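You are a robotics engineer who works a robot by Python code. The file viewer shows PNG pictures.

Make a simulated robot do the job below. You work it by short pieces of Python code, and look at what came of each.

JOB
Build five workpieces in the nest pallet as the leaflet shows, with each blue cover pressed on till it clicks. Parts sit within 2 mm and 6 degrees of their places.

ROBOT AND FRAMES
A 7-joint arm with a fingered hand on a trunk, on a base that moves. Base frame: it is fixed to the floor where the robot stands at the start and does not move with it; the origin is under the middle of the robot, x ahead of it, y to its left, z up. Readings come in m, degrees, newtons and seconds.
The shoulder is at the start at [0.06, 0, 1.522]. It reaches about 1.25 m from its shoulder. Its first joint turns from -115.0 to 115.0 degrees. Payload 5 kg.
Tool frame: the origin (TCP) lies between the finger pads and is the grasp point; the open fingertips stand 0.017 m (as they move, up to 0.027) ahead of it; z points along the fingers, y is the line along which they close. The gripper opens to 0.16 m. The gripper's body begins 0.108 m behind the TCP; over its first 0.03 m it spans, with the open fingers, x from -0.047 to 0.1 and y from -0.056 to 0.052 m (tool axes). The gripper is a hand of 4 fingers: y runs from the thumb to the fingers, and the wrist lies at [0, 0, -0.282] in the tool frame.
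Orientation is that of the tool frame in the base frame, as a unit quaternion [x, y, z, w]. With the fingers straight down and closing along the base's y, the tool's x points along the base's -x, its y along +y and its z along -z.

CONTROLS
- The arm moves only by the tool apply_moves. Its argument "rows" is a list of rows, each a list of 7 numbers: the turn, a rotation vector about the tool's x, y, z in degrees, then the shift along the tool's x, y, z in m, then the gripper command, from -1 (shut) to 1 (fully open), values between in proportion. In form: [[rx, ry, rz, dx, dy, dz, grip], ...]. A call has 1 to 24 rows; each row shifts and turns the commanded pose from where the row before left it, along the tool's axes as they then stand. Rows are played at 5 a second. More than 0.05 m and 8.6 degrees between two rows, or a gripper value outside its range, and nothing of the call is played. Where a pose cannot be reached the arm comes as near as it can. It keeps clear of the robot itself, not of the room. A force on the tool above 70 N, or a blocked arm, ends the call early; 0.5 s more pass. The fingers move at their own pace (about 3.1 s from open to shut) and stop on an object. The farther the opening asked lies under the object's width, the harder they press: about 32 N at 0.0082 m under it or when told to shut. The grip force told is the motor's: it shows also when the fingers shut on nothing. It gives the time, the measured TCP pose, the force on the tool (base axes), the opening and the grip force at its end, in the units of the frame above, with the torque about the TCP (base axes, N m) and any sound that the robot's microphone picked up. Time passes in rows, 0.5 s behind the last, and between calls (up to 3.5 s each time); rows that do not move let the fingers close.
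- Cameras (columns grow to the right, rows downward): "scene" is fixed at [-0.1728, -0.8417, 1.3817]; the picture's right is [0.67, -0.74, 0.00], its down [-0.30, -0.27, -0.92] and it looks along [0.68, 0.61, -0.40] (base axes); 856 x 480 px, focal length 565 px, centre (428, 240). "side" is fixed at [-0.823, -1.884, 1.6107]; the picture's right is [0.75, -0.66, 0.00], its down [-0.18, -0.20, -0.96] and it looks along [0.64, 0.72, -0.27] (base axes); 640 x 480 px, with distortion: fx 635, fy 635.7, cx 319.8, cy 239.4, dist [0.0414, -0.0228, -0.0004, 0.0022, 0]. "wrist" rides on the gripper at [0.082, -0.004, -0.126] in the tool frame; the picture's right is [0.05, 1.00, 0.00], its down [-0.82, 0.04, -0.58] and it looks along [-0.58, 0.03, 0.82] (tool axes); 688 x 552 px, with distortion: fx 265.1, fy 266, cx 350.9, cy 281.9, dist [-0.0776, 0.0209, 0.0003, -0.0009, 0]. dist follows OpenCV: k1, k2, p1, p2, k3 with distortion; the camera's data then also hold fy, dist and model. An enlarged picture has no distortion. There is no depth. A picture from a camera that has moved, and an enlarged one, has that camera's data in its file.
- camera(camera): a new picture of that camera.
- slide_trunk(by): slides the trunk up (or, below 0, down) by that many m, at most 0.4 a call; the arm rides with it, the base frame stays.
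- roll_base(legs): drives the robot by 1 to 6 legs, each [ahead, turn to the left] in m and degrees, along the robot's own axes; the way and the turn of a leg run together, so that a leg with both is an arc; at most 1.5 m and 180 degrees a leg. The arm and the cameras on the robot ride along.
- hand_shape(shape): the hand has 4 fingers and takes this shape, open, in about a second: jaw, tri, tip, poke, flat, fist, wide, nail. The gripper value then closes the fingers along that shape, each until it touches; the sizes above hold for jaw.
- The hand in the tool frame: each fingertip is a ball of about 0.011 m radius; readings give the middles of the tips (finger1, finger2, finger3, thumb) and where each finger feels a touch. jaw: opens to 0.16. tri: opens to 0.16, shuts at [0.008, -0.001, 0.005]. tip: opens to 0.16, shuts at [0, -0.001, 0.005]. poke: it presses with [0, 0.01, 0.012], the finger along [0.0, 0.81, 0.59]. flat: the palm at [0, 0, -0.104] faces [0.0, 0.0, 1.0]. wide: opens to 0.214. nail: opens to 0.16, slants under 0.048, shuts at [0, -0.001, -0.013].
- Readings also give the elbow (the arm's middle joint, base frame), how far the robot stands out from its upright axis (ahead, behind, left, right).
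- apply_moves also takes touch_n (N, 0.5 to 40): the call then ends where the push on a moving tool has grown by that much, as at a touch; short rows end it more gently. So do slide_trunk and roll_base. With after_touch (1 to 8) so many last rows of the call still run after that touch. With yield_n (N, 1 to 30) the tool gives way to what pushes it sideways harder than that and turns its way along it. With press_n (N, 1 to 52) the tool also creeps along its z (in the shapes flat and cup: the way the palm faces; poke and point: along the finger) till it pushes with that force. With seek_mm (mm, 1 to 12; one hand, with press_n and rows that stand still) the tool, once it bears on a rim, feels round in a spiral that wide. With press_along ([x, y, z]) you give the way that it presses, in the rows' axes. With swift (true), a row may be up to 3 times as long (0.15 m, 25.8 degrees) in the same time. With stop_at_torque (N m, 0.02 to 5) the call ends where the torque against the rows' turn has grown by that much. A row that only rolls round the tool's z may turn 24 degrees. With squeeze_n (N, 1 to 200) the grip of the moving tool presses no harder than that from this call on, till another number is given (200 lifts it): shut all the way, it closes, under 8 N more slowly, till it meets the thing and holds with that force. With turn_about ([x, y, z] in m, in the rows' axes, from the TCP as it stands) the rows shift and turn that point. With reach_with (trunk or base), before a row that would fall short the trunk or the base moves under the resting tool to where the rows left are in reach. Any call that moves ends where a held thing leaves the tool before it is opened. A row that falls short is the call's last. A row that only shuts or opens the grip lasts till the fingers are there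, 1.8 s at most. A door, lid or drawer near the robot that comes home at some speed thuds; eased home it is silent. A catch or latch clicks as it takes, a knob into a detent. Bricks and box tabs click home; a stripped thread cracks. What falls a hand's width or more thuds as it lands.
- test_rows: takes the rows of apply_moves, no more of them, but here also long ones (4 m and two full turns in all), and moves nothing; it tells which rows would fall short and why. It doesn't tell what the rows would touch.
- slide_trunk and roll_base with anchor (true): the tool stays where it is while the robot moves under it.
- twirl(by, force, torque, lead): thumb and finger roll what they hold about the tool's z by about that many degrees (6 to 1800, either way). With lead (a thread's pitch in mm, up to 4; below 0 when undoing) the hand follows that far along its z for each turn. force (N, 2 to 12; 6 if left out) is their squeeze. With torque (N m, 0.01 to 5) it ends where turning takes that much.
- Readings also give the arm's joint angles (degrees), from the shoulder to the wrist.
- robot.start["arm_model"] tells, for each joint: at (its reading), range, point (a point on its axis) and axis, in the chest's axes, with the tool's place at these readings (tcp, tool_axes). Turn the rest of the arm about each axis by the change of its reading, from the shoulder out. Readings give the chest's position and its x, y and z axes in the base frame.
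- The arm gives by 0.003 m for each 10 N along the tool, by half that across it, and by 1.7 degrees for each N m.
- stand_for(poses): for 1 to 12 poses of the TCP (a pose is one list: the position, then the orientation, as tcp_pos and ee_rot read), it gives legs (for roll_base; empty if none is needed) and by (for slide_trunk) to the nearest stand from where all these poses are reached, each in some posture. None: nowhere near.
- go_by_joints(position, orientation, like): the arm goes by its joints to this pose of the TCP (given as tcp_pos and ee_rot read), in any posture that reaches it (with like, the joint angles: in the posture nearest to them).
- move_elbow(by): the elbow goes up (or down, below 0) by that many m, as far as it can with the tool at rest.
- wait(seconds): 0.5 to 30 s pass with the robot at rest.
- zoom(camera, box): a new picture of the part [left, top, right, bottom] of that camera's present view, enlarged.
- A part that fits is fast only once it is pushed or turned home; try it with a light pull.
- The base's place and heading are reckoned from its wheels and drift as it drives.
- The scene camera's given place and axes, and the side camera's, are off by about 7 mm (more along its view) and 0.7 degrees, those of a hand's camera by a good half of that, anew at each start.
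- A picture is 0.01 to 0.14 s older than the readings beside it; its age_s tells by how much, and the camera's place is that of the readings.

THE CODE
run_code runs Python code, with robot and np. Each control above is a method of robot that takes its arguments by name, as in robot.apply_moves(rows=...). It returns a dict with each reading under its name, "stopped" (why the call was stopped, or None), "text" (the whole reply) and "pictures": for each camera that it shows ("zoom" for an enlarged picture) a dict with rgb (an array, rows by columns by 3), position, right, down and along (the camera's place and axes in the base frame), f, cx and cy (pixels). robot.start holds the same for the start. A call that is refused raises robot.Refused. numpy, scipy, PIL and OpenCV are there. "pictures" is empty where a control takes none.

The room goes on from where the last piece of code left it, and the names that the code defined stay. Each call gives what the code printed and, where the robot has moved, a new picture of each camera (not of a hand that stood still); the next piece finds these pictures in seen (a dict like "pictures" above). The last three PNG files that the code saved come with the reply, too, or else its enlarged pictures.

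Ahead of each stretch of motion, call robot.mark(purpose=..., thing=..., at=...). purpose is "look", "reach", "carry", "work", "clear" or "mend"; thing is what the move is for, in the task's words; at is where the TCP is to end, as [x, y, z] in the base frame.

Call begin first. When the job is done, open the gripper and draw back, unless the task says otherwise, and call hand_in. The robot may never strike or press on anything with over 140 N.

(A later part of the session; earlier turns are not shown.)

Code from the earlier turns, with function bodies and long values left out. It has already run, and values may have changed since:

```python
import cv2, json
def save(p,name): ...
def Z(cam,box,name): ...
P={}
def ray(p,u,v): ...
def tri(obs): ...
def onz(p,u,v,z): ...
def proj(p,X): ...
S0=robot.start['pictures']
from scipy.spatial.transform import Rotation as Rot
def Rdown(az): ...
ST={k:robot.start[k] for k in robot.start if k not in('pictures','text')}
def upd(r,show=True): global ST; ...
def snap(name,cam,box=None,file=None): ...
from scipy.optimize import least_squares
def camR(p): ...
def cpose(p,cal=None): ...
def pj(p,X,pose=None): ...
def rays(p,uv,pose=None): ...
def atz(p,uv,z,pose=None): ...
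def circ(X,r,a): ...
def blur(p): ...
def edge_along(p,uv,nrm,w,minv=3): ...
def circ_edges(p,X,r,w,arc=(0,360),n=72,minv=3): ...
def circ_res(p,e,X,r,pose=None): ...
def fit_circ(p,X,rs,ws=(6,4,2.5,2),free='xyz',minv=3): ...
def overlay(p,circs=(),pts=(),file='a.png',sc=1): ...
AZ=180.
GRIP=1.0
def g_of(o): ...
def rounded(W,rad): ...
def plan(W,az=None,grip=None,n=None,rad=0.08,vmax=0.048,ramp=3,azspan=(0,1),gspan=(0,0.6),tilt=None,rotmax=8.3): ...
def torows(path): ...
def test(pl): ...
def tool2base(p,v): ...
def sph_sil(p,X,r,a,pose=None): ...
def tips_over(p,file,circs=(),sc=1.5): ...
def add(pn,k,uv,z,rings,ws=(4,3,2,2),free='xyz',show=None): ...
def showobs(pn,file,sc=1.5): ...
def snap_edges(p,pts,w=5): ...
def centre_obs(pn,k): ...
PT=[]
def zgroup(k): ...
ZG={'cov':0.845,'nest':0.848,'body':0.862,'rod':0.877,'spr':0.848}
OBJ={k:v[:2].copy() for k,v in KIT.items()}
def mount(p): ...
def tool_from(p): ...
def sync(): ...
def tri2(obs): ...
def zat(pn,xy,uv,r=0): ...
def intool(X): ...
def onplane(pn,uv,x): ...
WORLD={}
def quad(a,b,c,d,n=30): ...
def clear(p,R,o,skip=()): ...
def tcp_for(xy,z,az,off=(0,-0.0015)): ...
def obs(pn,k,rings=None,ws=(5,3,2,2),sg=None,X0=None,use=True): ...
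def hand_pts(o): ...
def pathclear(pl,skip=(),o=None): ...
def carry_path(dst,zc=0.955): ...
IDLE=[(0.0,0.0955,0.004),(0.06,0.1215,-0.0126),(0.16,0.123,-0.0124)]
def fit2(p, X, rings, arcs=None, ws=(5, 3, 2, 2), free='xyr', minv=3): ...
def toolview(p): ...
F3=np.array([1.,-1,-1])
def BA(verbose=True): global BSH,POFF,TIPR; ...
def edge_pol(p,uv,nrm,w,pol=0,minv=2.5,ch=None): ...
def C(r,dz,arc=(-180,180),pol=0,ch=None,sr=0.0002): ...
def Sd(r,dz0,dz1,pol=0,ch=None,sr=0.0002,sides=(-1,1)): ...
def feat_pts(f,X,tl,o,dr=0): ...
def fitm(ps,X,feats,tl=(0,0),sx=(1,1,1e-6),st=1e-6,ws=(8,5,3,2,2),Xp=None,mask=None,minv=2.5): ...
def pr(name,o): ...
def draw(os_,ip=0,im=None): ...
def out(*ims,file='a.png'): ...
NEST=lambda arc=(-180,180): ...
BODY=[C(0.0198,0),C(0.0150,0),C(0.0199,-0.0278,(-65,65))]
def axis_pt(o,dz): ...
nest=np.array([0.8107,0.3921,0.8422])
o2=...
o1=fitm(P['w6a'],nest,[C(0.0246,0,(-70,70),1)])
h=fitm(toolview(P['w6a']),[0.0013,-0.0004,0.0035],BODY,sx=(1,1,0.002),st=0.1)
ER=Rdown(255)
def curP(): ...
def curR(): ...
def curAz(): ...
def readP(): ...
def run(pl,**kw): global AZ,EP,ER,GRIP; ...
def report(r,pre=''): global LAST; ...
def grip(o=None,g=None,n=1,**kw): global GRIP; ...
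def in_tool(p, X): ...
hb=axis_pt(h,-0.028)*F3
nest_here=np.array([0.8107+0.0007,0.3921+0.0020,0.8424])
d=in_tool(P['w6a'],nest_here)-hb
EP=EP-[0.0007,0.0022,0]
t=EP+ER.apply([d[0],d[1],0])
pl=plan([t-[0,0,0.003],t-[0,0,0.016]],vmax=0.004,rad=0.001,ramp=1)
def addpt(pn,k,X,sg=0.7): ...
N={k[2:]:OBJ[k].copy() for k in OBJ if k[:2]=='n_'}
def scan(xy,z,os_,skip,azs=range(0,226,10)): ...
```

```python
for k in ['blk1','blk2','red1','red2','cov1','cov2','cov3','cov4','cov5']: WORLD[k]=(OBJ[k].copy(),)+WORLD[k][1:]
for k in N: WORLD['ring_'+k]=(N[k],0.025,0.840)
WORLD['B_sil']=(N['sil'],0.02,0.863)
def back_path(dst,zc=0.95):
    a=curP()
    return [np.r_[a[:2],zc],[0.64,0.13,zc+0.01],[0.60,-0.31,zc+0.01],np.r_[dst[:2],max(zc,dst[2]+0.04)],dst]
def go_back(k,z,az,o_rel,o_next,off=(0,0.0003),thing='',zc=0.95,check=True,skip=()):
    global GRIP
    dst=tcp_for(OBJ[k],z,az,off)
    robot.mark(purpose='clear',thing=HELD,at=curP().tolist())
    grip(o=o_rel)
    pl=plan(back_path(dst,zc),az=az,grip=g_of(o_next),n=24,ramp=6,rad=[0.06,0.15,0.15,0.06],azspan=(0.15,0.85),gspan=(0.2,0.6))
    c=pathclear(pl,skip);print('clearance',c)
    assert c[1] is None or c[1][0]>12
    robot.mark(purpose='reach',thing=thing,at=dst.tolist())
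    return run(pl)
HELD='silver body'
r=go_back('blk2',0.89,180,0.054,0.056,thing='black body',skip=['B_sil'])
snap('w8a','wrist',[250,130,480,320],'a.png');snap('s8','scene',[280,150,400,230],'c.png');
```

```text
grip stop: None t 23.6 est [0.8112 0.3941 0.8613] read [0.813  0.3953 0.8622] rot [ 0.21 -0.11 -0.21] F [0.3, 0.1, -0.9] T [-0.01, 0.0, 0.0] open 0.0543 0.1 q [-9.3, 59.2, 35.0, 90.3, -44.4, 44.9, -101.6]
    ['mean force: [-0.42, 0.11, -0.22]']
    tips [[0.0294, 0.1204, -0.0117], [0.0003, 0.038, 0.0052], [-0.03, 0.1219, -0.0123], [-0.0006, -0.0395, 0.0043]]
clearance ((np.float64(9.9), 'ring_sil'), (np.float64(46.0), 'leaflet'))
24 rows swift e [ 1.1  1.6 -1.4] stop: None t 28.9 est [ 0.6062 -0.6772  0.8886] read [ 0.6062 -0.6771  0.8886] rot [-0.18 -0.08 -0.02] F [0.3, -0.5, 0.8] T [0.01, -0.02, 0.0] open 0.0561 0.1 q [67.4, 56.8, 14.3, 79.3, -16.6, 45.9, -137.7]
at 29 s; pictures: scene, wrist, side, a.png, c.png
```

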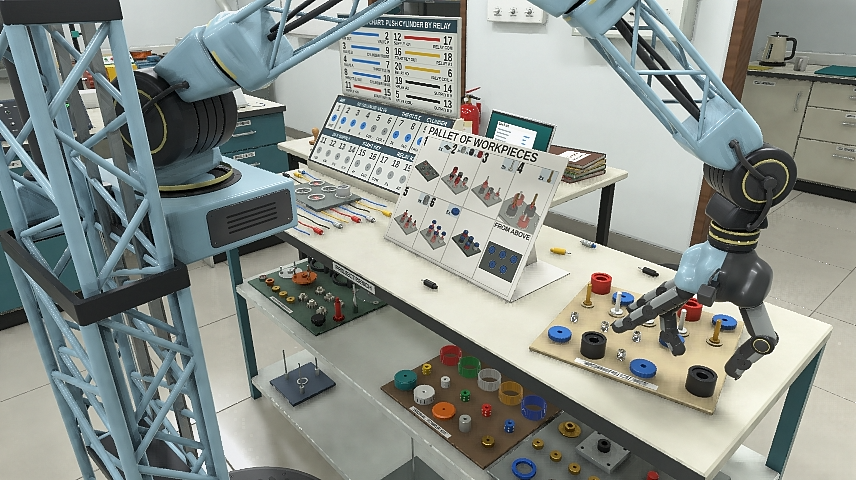

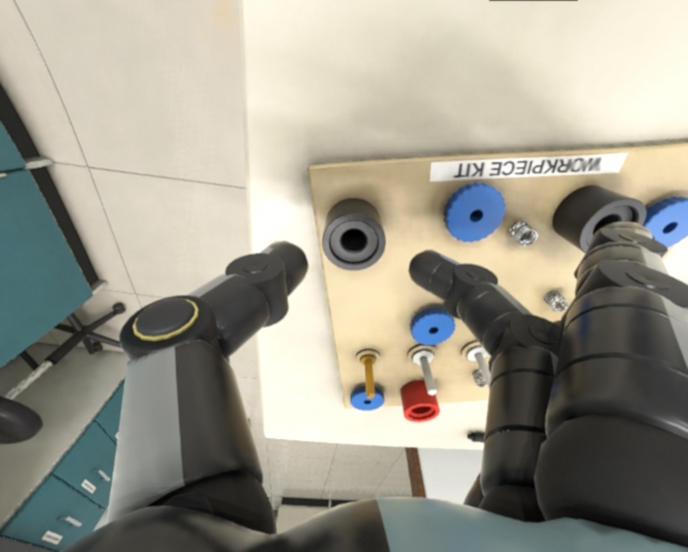

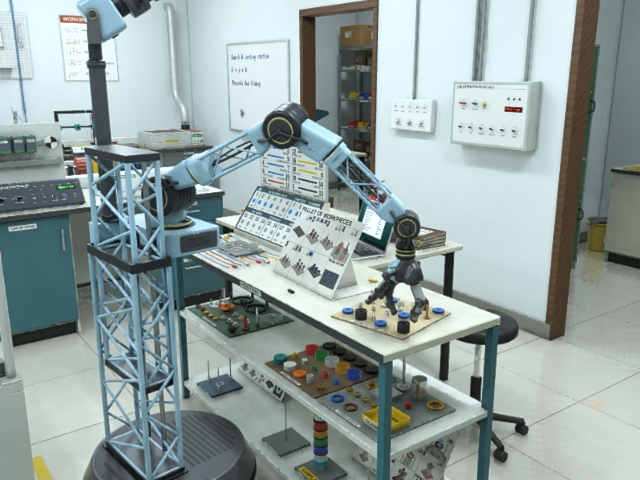

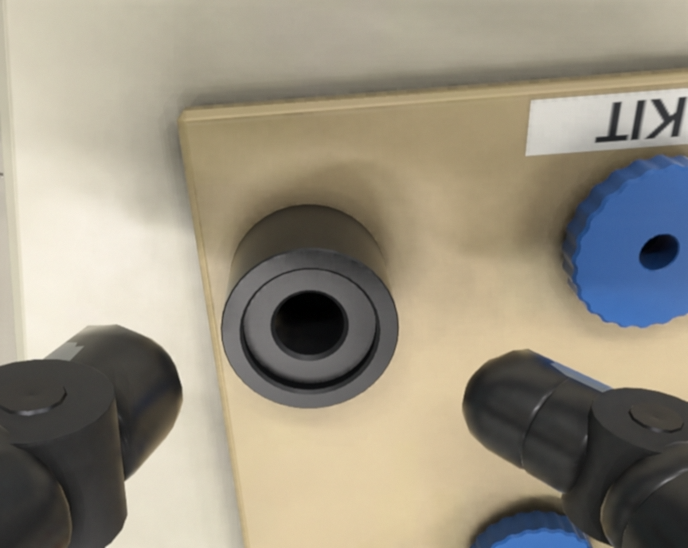

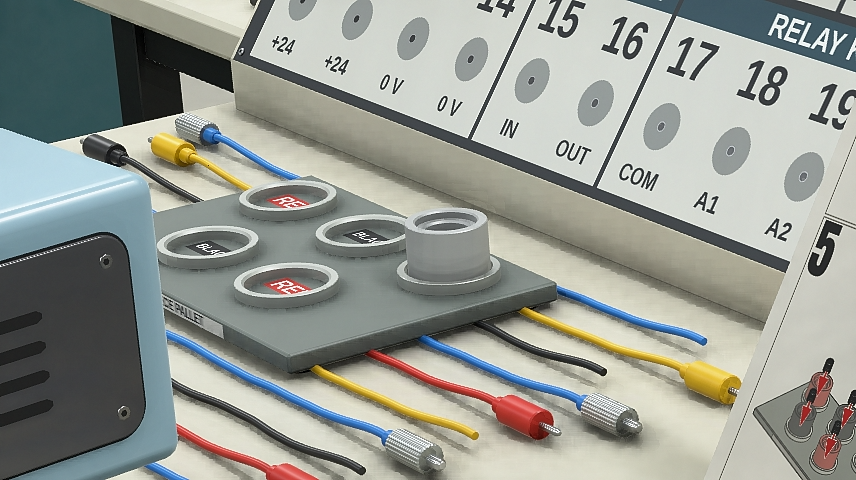

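```python
CNT=[0]
def wfull():
    return snap('cur','wrist')
def occluded(p,Q,o=None,margin=0.002):
    # which base points are hidden by the fingers
    t,R=tool_from(p);T=np.array(p['tips']);o=T[1,1]-T[3,1]-0.023 if o is None else o
    H=hand_pts(o)[:60+0] ;H=hand_pts(o);H=H[H[:,3]<0.02]
    H2=hand_pts(np.interp(T[0,1],[0.0955,0.1215],[0,0.06]));H2=H2[H2[:,3]<0.02]
    H=np.r_[H[np.abs(H[:,0])<0.01],H2[np.abs(H2[:,0])>0.01]]
    cam=cpose(p)[0];X=t+R.apply(H[:,:3])-cam;d=np.atleast_2d(Q)-cam;L=np.linalg.norm(d,axis=1);d=d/L[:,None]
    s=d@X.T;dist=np.sqrt(np.clip((X*X).sum(1)[None]-s*s,0,None))
    return ((dist<H[:,3]+margin)&(s<L[:,None])).any(1)
nohand=lambda p,Q,uv:~occluded(p,Q)
def zoom_at(X,half=60,cam='wrist',name=None):
    uv=pj(P['cur'] if cam=='wrist' else dict(S0[cam],cam=cam),X);W,H={'wrist':(688,552),'scene':(856,480),'side':(640,480)}[cam];hy=half*H/W
    u=np.clip(uv[0],half,W-half);v=np.clip(uv[1],hy,H-hy);CNT[0]+=1;name=name or 'z%d'%CNT[0]
    snap(name,cam,[u-half,v-hy,u+half,v+hy]);return name
FEAT={'cov':[C(0.0042,0,pol=-1,sr=0.0003)],'body':[C(0.0199,0,(80,280)),C(0.0199,-0.0278,(-60,60)),C(0.0148,0,(-70,70))],'nest':NEST()}
def locate(keys,add=True,show=True):
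    global EP
    p=wfull();M=[];ims=[]
    for k in keys:
        g=zgroup(k);X=np.r_[OBJ[k],ZG[g]];uv=pj(p,X)
        if not(25<uv[0]<663 and 25<uv[1]<490): continue
        rr=FEAT[g][0]['r']
        if occluded(p,circ(X,rr,np.linspace(0,6.28,12))).mean()>(0.1 if rr<0.006 else 0.45): continue
        pn=zoom_at(X,70 if rr>0.006 else 60)
        sh=np.zeros(3) if not M else np.mean([m[2]-m[3] for m in M],0)
        o=fitm(P[pn],X+sh,FEAT[g],ws=(14,9,5,3,2) if not M else (8,5,3,2),mask=nohand)
        good=sum(a for a,b in o['n'])/sum(b for a,b in o['n'])
        print('  ',k,'d',np.round((o['X']-X)[:2]*1000,2),'dr',np.round(o['dr']*1000,2),o['n'])
        ims.append(cv2.resize(draw(o),None,fx=0.5,fy=0.5,interpolation=cv2.INTER_AREA))
        if good>0.4: M.append((pn,k,o['X'],X))
    def f(v): return np.concatenate([(atz(P[pn],pj(P[pn],Y),X[2]-v[2])+v-X)[:2]/0.0002 for pn,k,Y,X in M]+[(v-(EP-tool_from(p)[0]))/0.001])
    s=least_squares(f,np.zeros(3),x_scale=1e-3,loss='soft_l1')
    new=tool_from(p)[0]+s.x;print('locate: est',EP,'->',new,'res',np.round(s.fun[:-3]*0.2,2));EP=new
    if add:
        for pn,k,Y,X in M: addpt(pn,k,Y,1.0)
    if show and ims: out(*ims[:4],file='loc.png')
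    return s.x
locate(['cov2','cov3','cov5','blk2','red2'])
```

```text
cov2 d [ 0.52 -0.15] dr [0.21] [(42, 45)]
   cov3 d [ 1.1  -0.22] dr [0.14] [(45, 45)]
   cov5 d [ 1.62 -0.51] dr [0.03] [(45, 45)]
   blk2 d [ 0.74 -0.67] dr [0.31 0.45 0.33] [(49, 50), (30, 30), (35, 35)]
   red2 d [2.22 0.01] dr [0.12 0.1  0.17] [(50, 50), (7, 30), (25, 35)]
locate: est [ 0.6062 -0.6772  0.8886] -> [ 0.606  -0.6765  0.8878] res [-0.01  0.01 -0.05 -0.03 -0.23 -0.04  0.07 -0.03  0.22  0.08]
at 29 s; pictures: loc.png
```

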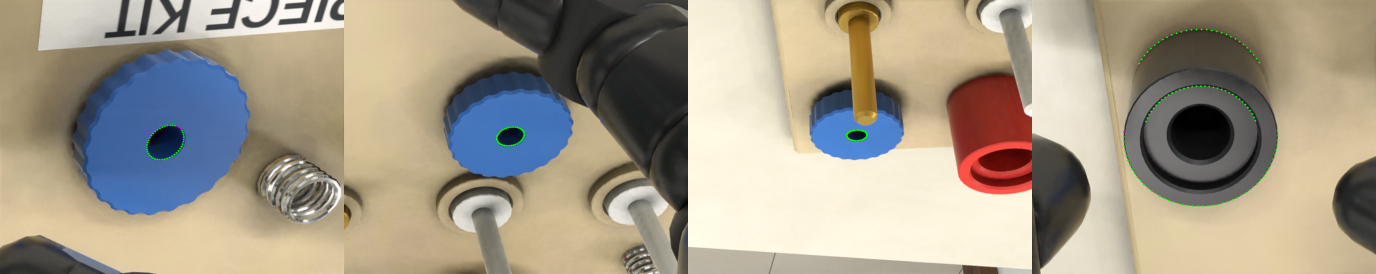

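```python
def pick(k,z,o_close,thing,off=(0,0.0003),sq=12,skip=(),vmax=0.015):
    global HELD,GRIP
    t=tcp_for(OBJ[k],z,AZ,off);a=curP()
    path,az=plan([np.r_[t[:2],z+0.6*(a[2]-z)],t],vmax=vmax,rad=0.02,ramp=2)
    c=pathclear((path,az),[k]+list(skip));print('clearance',c[0])
    path=path+[(t,path[-1][1],GRIP),(t,path[-1][1],g_of(o_close))]
    robot.mark(purpose='reach',thing=thing,at=t.tolist());HELD=thing
    r=run((path,az),squeeze_n=sq);print('    tips',r['fingertips']);WORLD.pop(k,None);return r
def carry(dst,az,o,zc=0.95,skip=()):
    pl=plan(carry_path(dst,zc),az=az,n=24,ramp=6,rad=[0.06,0.15,0.15,0.06],azspan=(0.15,0.85))
    c=pathclear(pl,skip,o=o);print('clearance',c);assert c[1] is None or c[1][0]>12
    robot.mark(purpose='carry',thing=HELD,at=dst.tolist())
    r=run(pl);print('    tips',r['fingertips']);return r
r=pick('blk2',0.8555,0.030,'black body')
wfull();snap('w9a','wrist',[292,190,432,320],'a.png')
scan(N['blkF'],0.860,(0.054,0.034),['ring_blkF'],range(60,291,10))
```

```text
clearance (np.float64(15.1), 'cov2')
6 rows e [ 0.6 -1.5  1.7] stop: None t 31.5 est [ 0.6052 -0.679   0.8558] read [ 0.6057 -0.6802  0.8572] rot [-0.   -0.17  0.06] F [0.2, 0.3, -0.2] T [-0.01, -0.01, 0.01] open 0.0367 11.8 q [67.3, 59.4, 13.9, 78.5, -17.1, 44.1, -137.6]
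    ['mean force: [-0.06, 0.11, -0.01]', 'touch: [-, [0.0001, 0.0205, 0.0065], -, [-0.0002, -0.0188, 0.0044]]']
    tips [[0.0311, 0.1109, -0.0036], [0.0, 0.028, 0.0057], [-0.0301, 0.1102, -0.0035], [0.0004, -0.0286, 0.0041]]
ring_blkF 60:-5 70:-2 80:-4 90:-3 100:-5 110:-7 120:-4 130:4 140:12 150:6 160:2 170:0 180:1 190:3 200:8 210:13 220:10 230:9 240:9 250:11 260:14 270:13 280:10 290:9
at 31 s; pictures: scene, wrist, side, a.png
```

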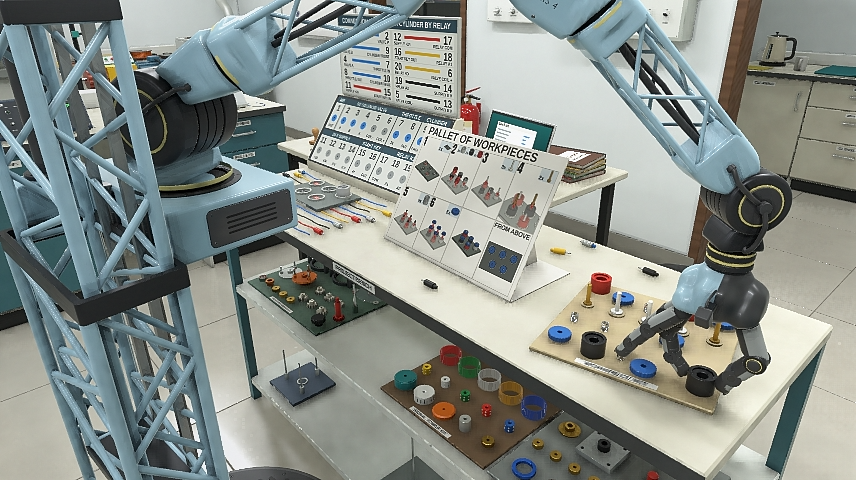

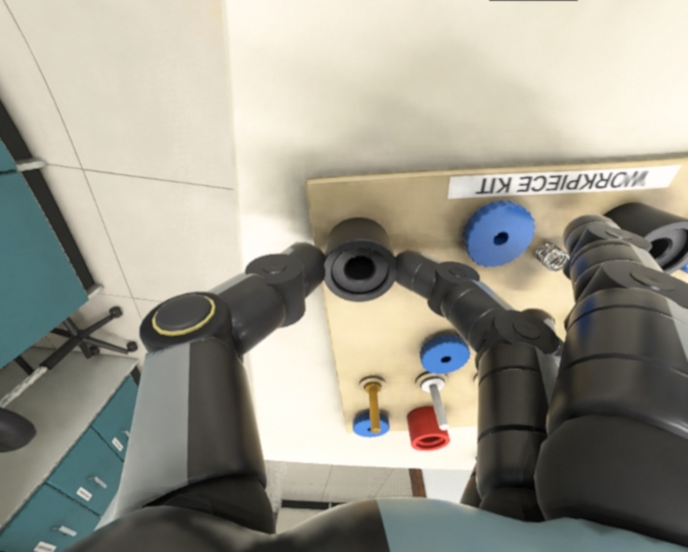

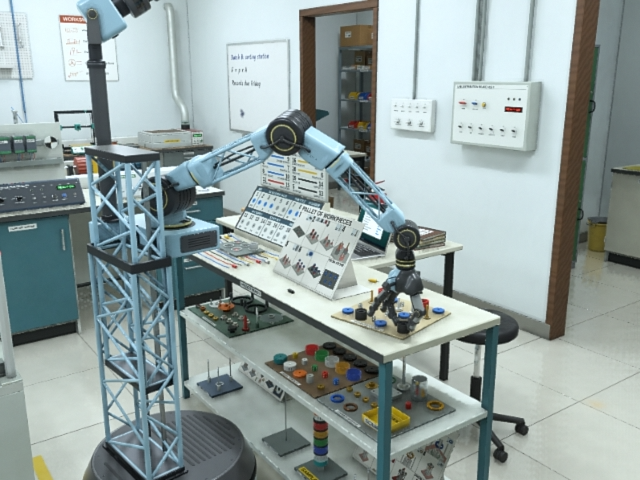

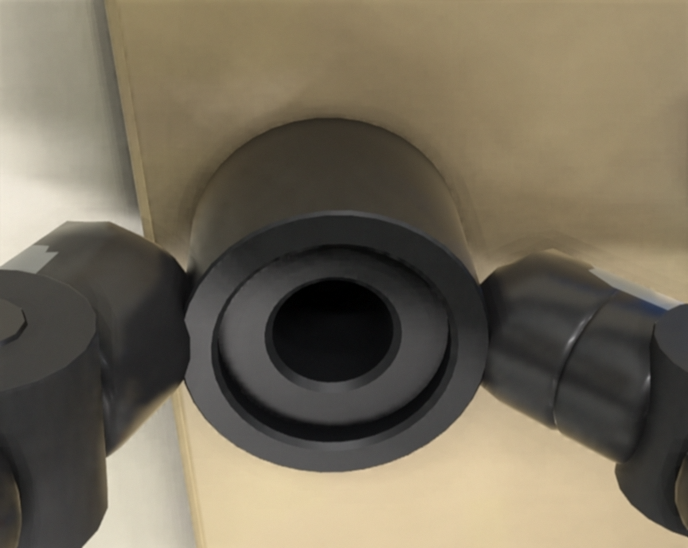

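```python
locate(['cov2','cov3','cov5','red2'],show=False)
HZ=ZG['body']-EP[2];print('top above tcp',HZ)
def held_body(show='h.png'):
    snap('hb','wrist',[292,190,432,320]);q=toolview(P['hb'])
    h=fitm(q,[0,-0.0003,HZ],[C(0.0200,0,[(-180,-105),(105,180)]),C(0.0199,-0.0278,(-65,65)),C(0.0150,0),C(0.0198,0,(-70,70))],sx=(1,1,0.0004),st=0.05,ws=(14,9,5,3,2));pr('held',h)
    out(draw(h),file=show);return h
h=held_body()
r=carry(tcp_for(N['blkF'],0.880,262),262,0.034)
locate(['n_redF','n_blkN','n_redN','n_blkF'])
h=held_body();print('bottom',axis_pt(h,-0.028)*F3*1000)
```

```text
cov2 d [ 1.28 -1.38] dr [0.16] [(45, 45)]
   cov3 d [ 0.92 -1.41] dr [0.07] [(45, 45)]
   cov5 d [ 0.69 -1.53] dr [-0.1] [(23, 45)]
   red2 d [ 1.17 -1.39] dr [-0.05  0.06  0.13] [(50, 50), (8, 30), (26, 35)]
locate: est [ 0.6052 -0.679   0.8558] -> [ 0.6048 -0.6787  0.8566] res [ 0.18  0.04 -0.12  0.01 -0.28 -0.13  0.22  0.05]
top above tcp 0.000282400081968337
held X [-0.52 -0.88  0.26] tilt [ 0.9 -0.5] dr [ 0.2   0.14 -0.04 -0.46] sd [0.21 0.04 0.32] [0.2 0.3] [(35, 36), (30, 32), (78, 90), (22, 35)]
clearance ((np.float64(15.2), 'cov2'), (np.float64(56.2), 'leaflet'))
24 rows swift e [-0.5 -0.7  2.3] stop: None t 36.8 est [0.8193 0.4695 0.8822] read [0.8193 0.4694 0.8823] rot [-0.01 -0.02 -0.08] F [1.2, -0.7, -0.7] T [-0.02, 0.02, -0.01] open 0.0362 11.9 q [-17.7, 60.1, 31.3, 81.2, -36.6, 49.0, -111.5]
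    ['touch: [-, [-0.0004, 0.0198, 0.0061], -, [-0.0004, -0.0201, 0.0043]]']
    tips [[0.0302, 0.0947, 0.0049], [0.0, 0.028, 0.0057], [-0.0306, 0.0943, 0.0037], [0.0004, -0.0286, 0.0041]]
   n_redF d [0.26 1.99] dr [0.39 0.31] [(76, 90), (85, 90)]
   n_redN d [-0.21  1.34] dr [0.48 0.29] [(88, 90), (90, 90)]
   n_blkF d [0.18 1.37] dr [0.51 0.2 ] [(51, 90), (53, 90)]
locate: est [0.8193 0.4695 0.8822] -> [0.8197 0.4689 0.8818] res [-0.01  0.06  0.03  0.05 -0.03 -0.1 ]
held X [-0.75 -0.7   0.38] tilt [1.3 0.4] dr [ 0.2   0.19  0.   -0.34] sd [0.21 0.05 0.33] [0.2 0.3] [(32, 36), (28, 32), (73, 90), (23, 35)]
bottom [-0.9279  0.0465 27.6093]
at 37 s; pictures: scene, wrist, side, loc.png, h.png
```

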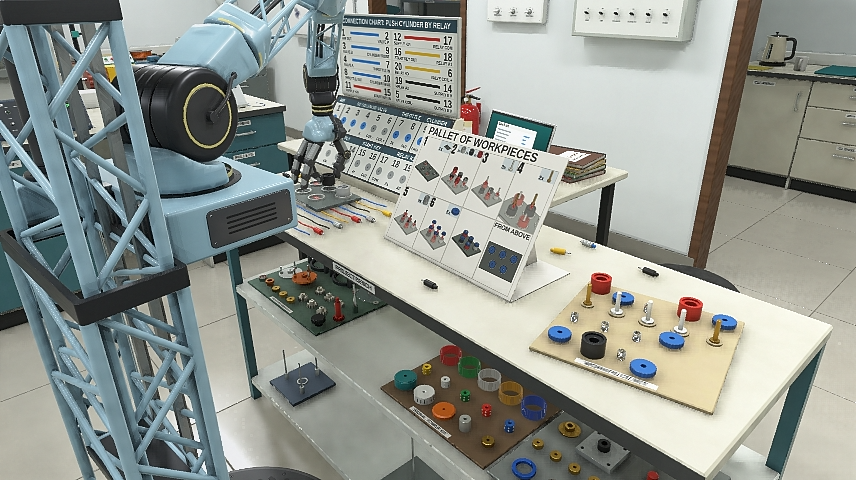

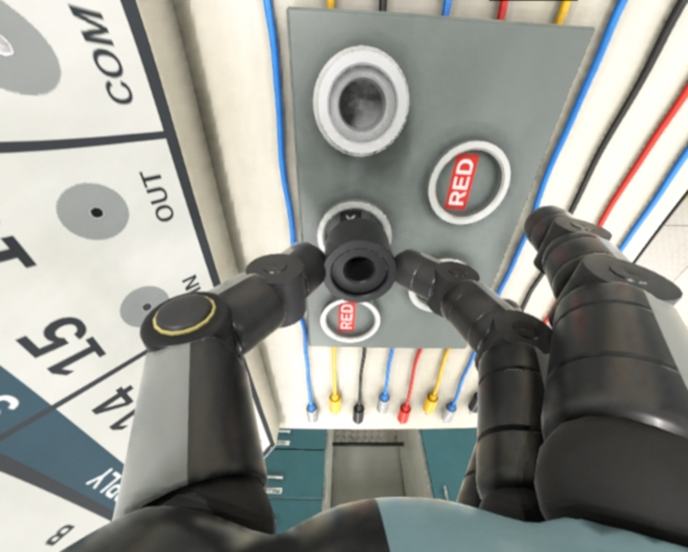

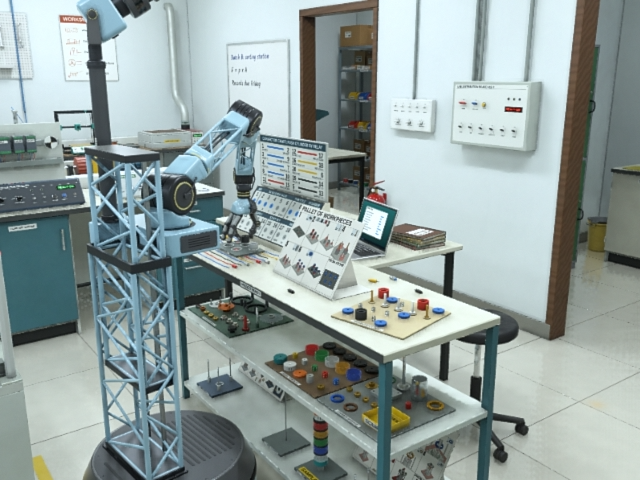

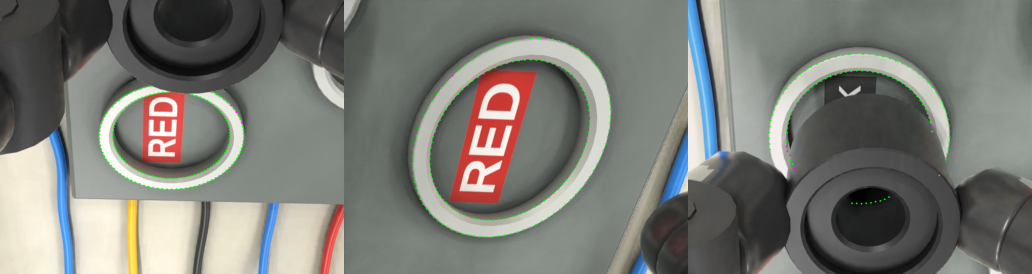

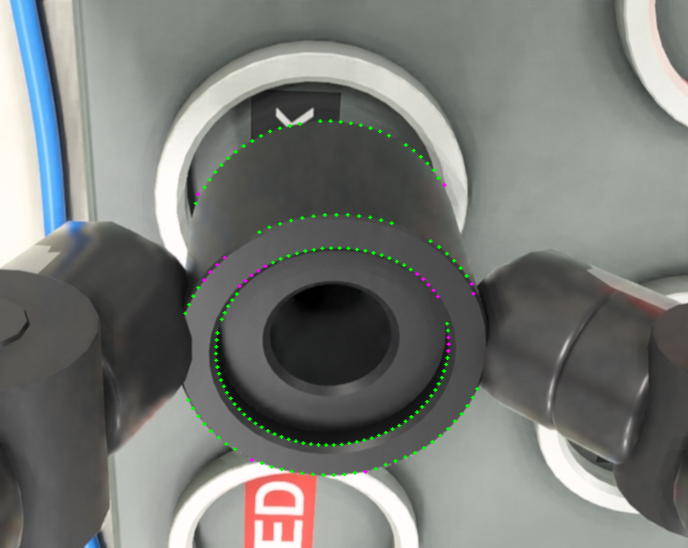

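```python
def hand_pts(o,hold=None):
    hold=(o<0.045 and HOLDING[0]) if hold is None else hold
    h=o/2;I=np.array(IDLE);oo=0 if hold else o;iy=np.interp(oo,I[:,0],I[:,1]);iz=np.interp(oo,I[:,0],I[:,2]);dy=iy-0.123;dz=iz+0.0124
    idle=lambda x:([(x,0.037,-0.105),(x,0.079+0.45*dy,-0.063+0.45*dz),(x,0.106+0.78*dy,-0.032+0.78*dz),(x,iy,iz)],0.0115)
    nail=lambda x:([(x,iy,iz),(x,iy+0.009,iz+0.012)],0.003)
    ch=[([(0,0.037,-0.105),(0,0.045+0.55*h,-0.046),(0,h+0.025,-0.013),(0,h+0.0105,0.006)],0.0115),
        ([(0,h+0.0105,0.006),(0,h+0.009,0.018)],0.003),([(0,-h-0.0125,0.005),(0,-h-0.02,0.018)],0.003),
        ([(0,-0.04,-0.10),(0,-0.06-0.3*h,-0.056),(0,-h-0.022,-0.018)],0.016),([(0,-h-0.021,-0.018),(0,-h-0.0125,0.004)],0.0125),
        idle(0.03),idle(-0.03),nail(0.03),nail(-0.03),
        ([(0,-0.02,-0.14),(0,0.015,-0.14)],0.052),([(0.05,-0.004,-0.14),(0.092,-0.004,-0.138)],0.024),([(0,0,-0.17),(0,0,-0.30)],0.05)]
    out=[]
    for c,r in ch:
        c=np.array(c,float)
        for a,b in zip(c[:-1],c[1:]):
            for t in np.linspace(0,1,6): out.append(np.r_[a+(b-a)*t,r])
    return np.array(out)
HOLDING=[True]
RING_FLOOR=0.834
def place_body(k,h):
    hb=axis_pt(h,-0.028)*F3
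    t=np.r_[N[k],ZG['nest']]-ER.apply(hb);print('lateral fix',(t-EP)[:2]*1000)
    pl=plan([t+[0,0,0.006],t-[0,0,0.009]],vmax=0.005,rad=0.003,ramp=1)
    r=run(pl,touch_n=4);print('bottom z',EP[2]-hb[2])
    WORLD['B_'+k]=(N[k],0.02,0.8625)
    snap('pl','wrist',[272,170,452,330]);snap('spl','scene',[280,150,400,230]);out(P['pl']['rgb'],P['spl']['rgb'])
place_body('blkF',h)
for k in ['red1','red2','blk1']: scan(OBJ[k],0.856,(0.054,0.034),[k])
scan(N['redF'],0.861,(0.054,0.034),['ring_redF'],range(60,291,10))
```

```text
lateral fix [1.4617 0.1072]
6 rows e [-0.  -0.4  7. ] stop: stopped in row 6: the force on the tool changed by as much as was asked; the commanded pose now lies on the row's line, as far along as the tool got t 38.6 est [0.8212 0.469  0.8651] read [0.8211 0.4686 0.8651] rot [ 0.09 -0.02 -0.13] F [-0.7, 1.0, -1.5] T [-0.03, 0.01, 0.02] open 0.0362 11.5 q [-17.8, 61.3, 30.8, 80.9, -37.1, 48.0, -111.4]
    ['touch: [-, [-0.0006, 0.0203, 0.0064], -, [-0.0007, -0.02, 0.0032]]', "stopped in row 6: the force on the tool changed by as much as was asked; the commanded pose now lies on the row's line, as far along as the tool got"]
bottom z 0.8374994082078334
red1 0:-1 10:-4 20:5 30:10 40:16 50:20 60:6 70:-8 80:-20 90:-22 100:-20 110:-14 120:-5 130:5 140:-9 150:-9 160:-10 170:-10 180:-10 190:-11 200:-10 210:-10 220:-9
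red2 0:-1 10:-1 20:-1 30:1 40:5 50:11 60:14 70:11 80:3 90:-3 100:-4 110:0 120:7 130:14 140:13 150:8 160:3 170:-3 180:-5 190:-5 200:-5 210:-4 220:-10
blk1 0:-5 10:-4 20:-6 30:-5 40:-1 50:-4 60:4 70:5 80:-4 90:-1 100:12 110:-1 120:-4 130:4 140:5 150:-4 160:-2 170:0 180:0 190:-4 200:-8 210:-5 220:-2
ring_redF 60:-4 70:-1 80:-3 90:-3 100:-3 110:-6 120:-5 130:3 140:12 150:7 160:3 170:1 180:1 190:4 200:9 210:16 220:23 230:30 240:24 250:13 260:6 270:5 280:5 290:7
at 39 s; pictures: scene, wrist, side, a.png
```

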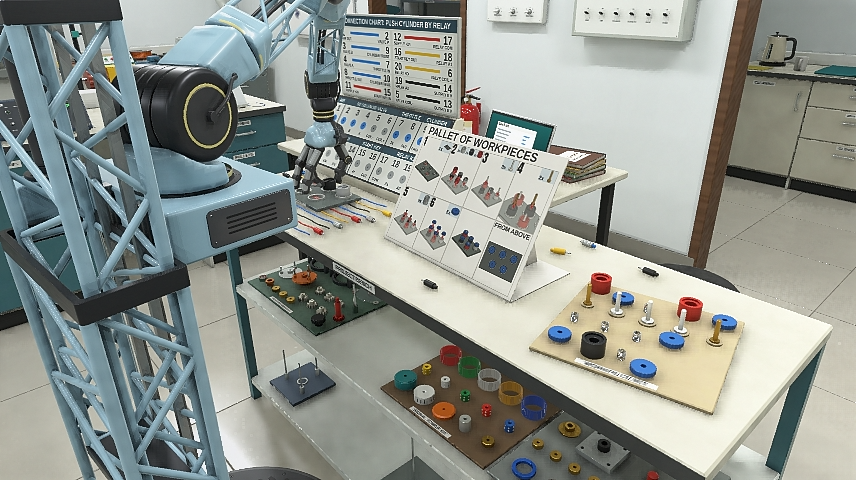

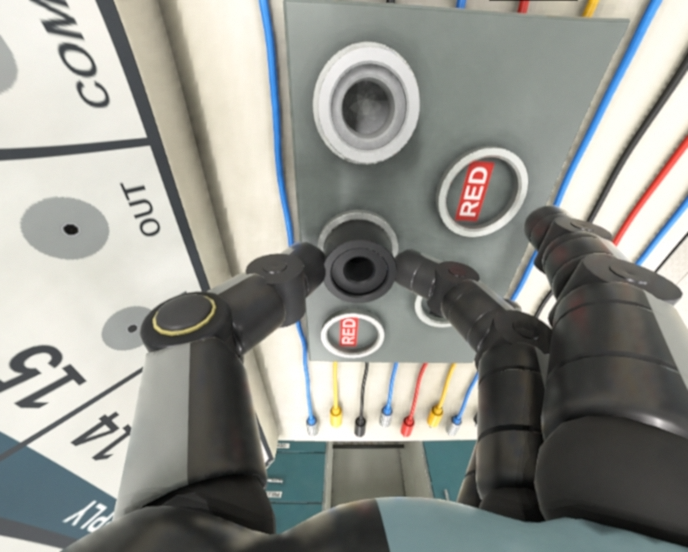

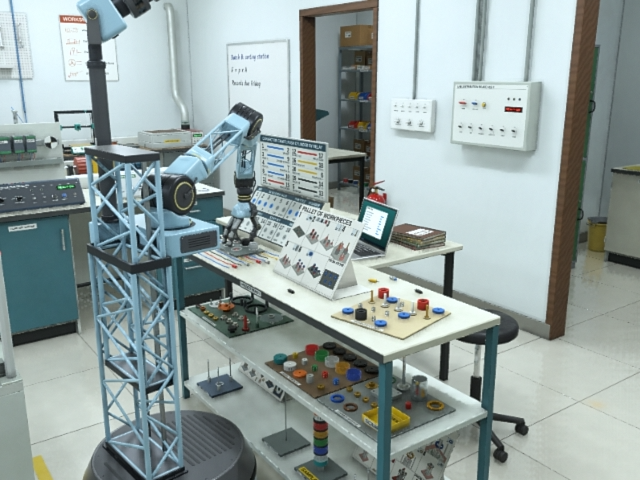

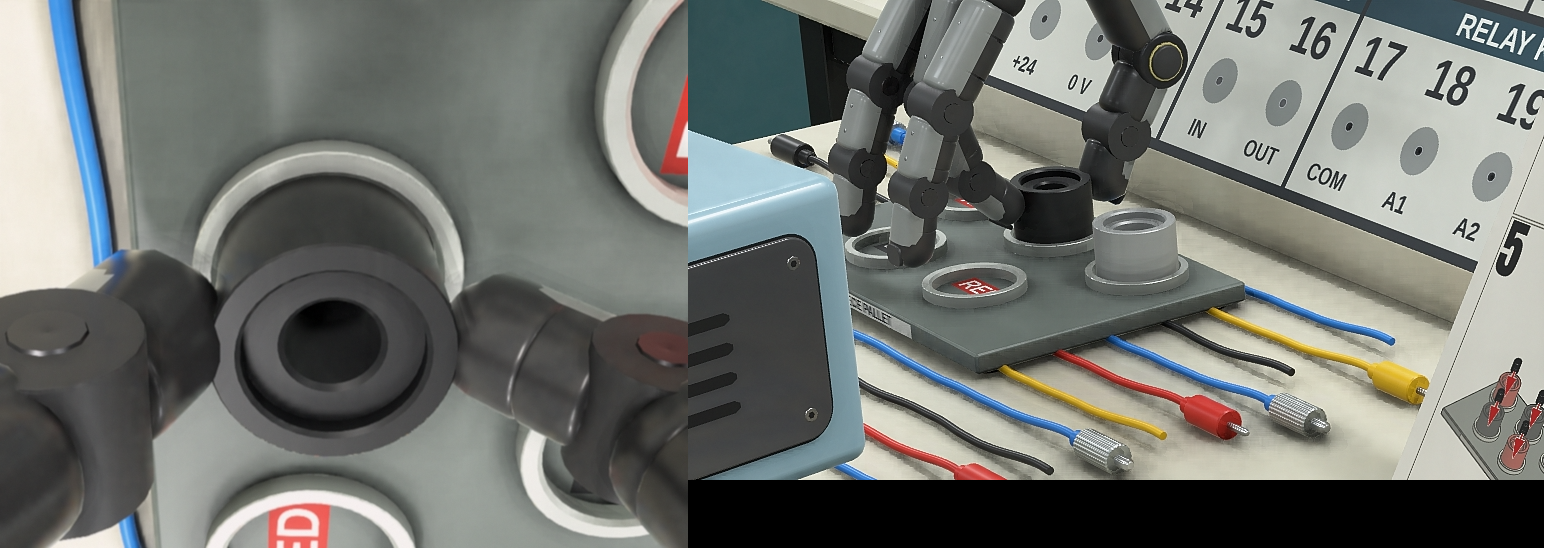

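```python
TOPS=[C(0.0199,0,(100,260)),C(0.0150,0),Sd(0.02,-0.003,-0.018)]
def top_z(k,pn='spl',z0=0.8625):
    o=fitm(P[pn],np.r_[N[k],z0],TOPS,sx=(0.0003,0.0003,0.01),st=0.03,ws=(8,5,3,2));pr(k,o);return o
os_=[top_z('sil'),top_z('blkF',z0=0.865)]
out(cv2.resize(draw(os_)[120:330,280:530],None,fx=3,fy=3,interpolation=cv2.INTER_CUBIC))
locate(['n_redF','n_redN'],show=False);h=held_body();print('bottom',EP+ER.apply(axis_pt(h,-0.028)*F3),N['blkF'])
```

```text
sil X [811.82 394.16 863.06] tilt [-0.6  0.3] dr [ 0.13 -0.08  0.01] sd [0.21 0.25 0.13] [0.5 0.5] [(22, 40), (90, 90), (25, 28)]
blkF X [821.46 469.77 865.84] tilt [ 0.9 -0.2] dr [ 0.   -0.02  0.1 ] sd [0.21 0.25 0.13] [0.5 0.5] [(31, 40), (88, 90), (13, 28)]
   n_redF d [-0.33  1.5 ] dr [0.23 0.15] [(77, 90), (90, 90)]
   n_redN d [-0.16  1.64] dr [0.3  0.15] [(83, 90), (90, 90)]
locate: est [0.8212 0.469  0.8651] -> [0.8213 0.4677 0.8656] res [-0.05 -0.01  0.04  0.04]
held X [-0.77 -0.58  0.31] tilt [0.7 1.8] dr [ 0.22  0.2   0.03 -0.5 ] sd [0.22 0.05 0.33] [0.3 0.3] [(36, 36), (15, 32), (68, 90), (15, 35)]
bottom [0.8213 0.4694 0.8379] [0.8212 0.4699]
at 39 s; pictures: a.png, h.png
```

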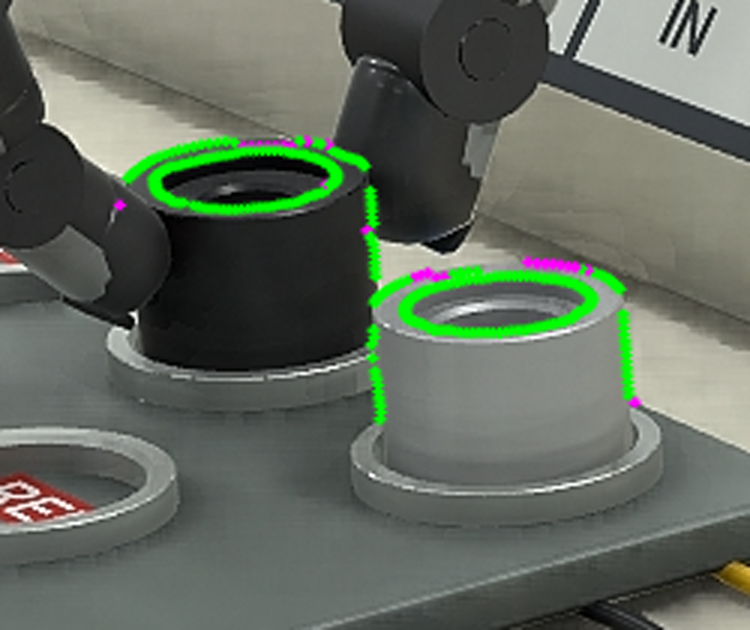

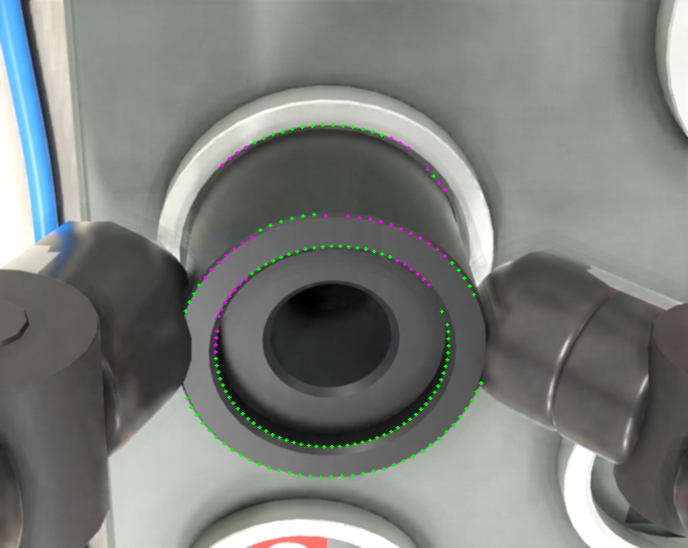

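```python
t=EP+[0,0.0010,0]
pl=plan([t-[0,0,0.0008],t-[0,0,0.005]],n=4,rad=0.0005,ramp=0.5)
r=run(pl,touch_n=5)
snap('spl','scene',[280,150,400,230]);top_z('blkF',z0=0.864);locate(['n_redF','n_redN'],show=False);
```

```text
4 rows e [0.2 0.7 1.8] stop: None t 39.7 est [0.8213 0.4688 0.8607] read [0.8215 0.4694 0.8624] rot [ 0.07  0.   -0.07] F [-1.2, -0.8, 4.5] T [0.02, 0.04, -0.01] open 0.0362 12.2 q [-18.1, 61.7, 30.7, 80.5, -37.2, 47.9, -111.4]
    ['touch: [-, [0.0003, 0.0195, 0.0056], -, [0.0004, -0.0201, 0.0035]]']
blkF X [821.26 469.92 863.33] tilt [-0.   0.2] dr [ 0.03 -0.13  0.06] sd [0.21 0.25 0.14] [0.4 0.5] [(38, 40), (84, 90), (13, 28)]
   n_redF d [-0.    0.81] dr [0.15 0.1 ] [(72, 90), (90, 90)]
   n_redN d [0.22 1.29] dr [0.26 0.12] [(83, 90), (88, 90)]
locate: est [0.8213 0.4688 0.8607] -> [0.822  0.469  0.8622] res [ 0.02 -0.07 -0.04  0.06]
at 40 s; pictures: scene, wrist, side, 127_zoom.png, 129_zoom.png, 130_zoom.png
```

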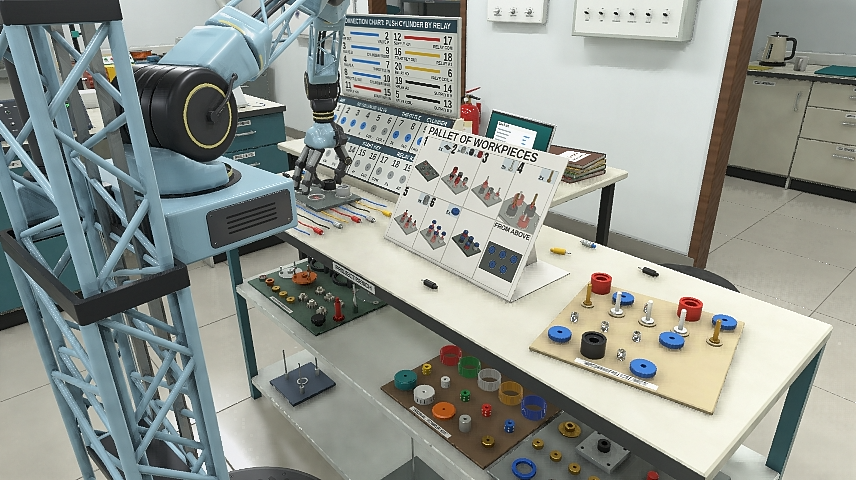

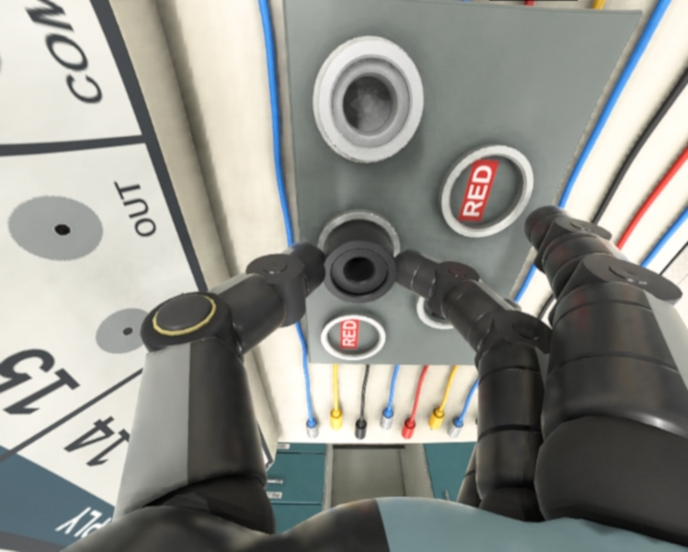

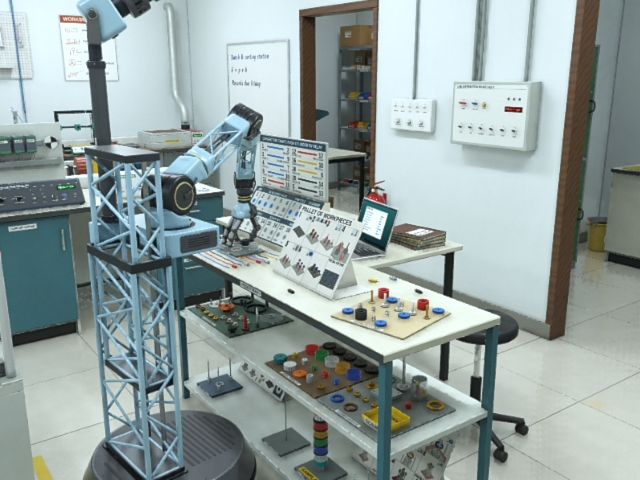

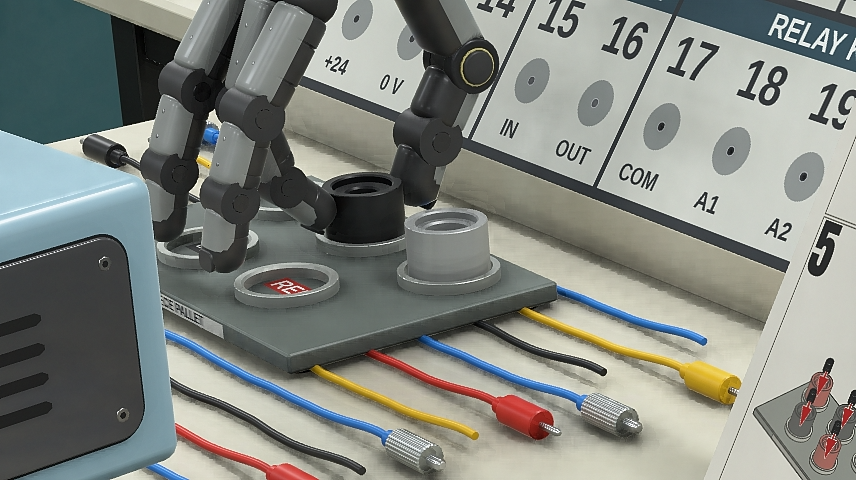

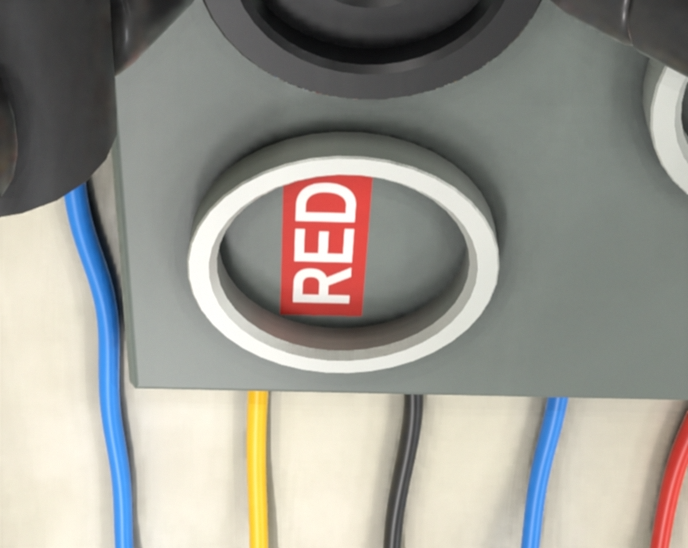

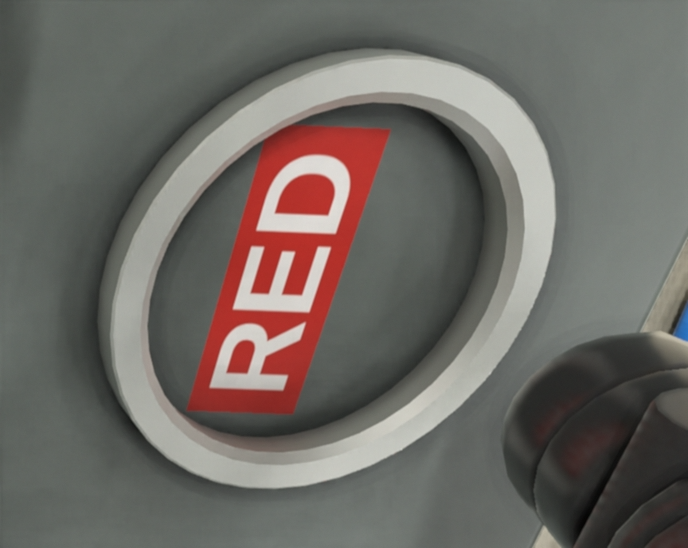

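```python
EP[2]=0.8608
HOLDING[0]=False
r=go_back('red2',0.893,132,0.054,0.054,thing='red body',skip=['B_blkF'])
locate(['cov1','cov2','cov3','cov4','cov5','red2','red1','blk1']);
```

```text
grip stop: None t 41.8 est [0.822  0.469  0.8608] read [0.8216 0.4697 0.8621] rot [ 0.06  0.01 -0.08] F [0.4, -0.3, -0.2] T [0.05, -0.03, 0.0] open 0.0543 0.1 q [-18.1, 61.7, 30.7, 80.5, -37.2, 47.9, -111.4]
    ['mean force: [-0.14, -0.14, 0.64]']
    tips [[0.0296, 0.1234, -0.0144], [0.0002, 0.0367, 0.006], [-0.0296, 0.1242, -0.0142], [0.0002, -0.0394, 0.0038]]
clearance ((np.float64(-9.3), 'leaflet'), (np.float64(-9.3), 'leaflet'))
Traceback (most recent call last):
  File "code41", line 4, in <module>
    r=go_back('red2',0.893,132,0.054,0.054,thing='red body',skip=['B_blkF'])
  File "code34", line 15, in go_back
    assert c[1] is None or c[1][0]>12
           ^^^^^^^^^^^^^^^^^^^^^^^^^^
AssertionError
at 42 s; pictures: scene, wrist, side
```

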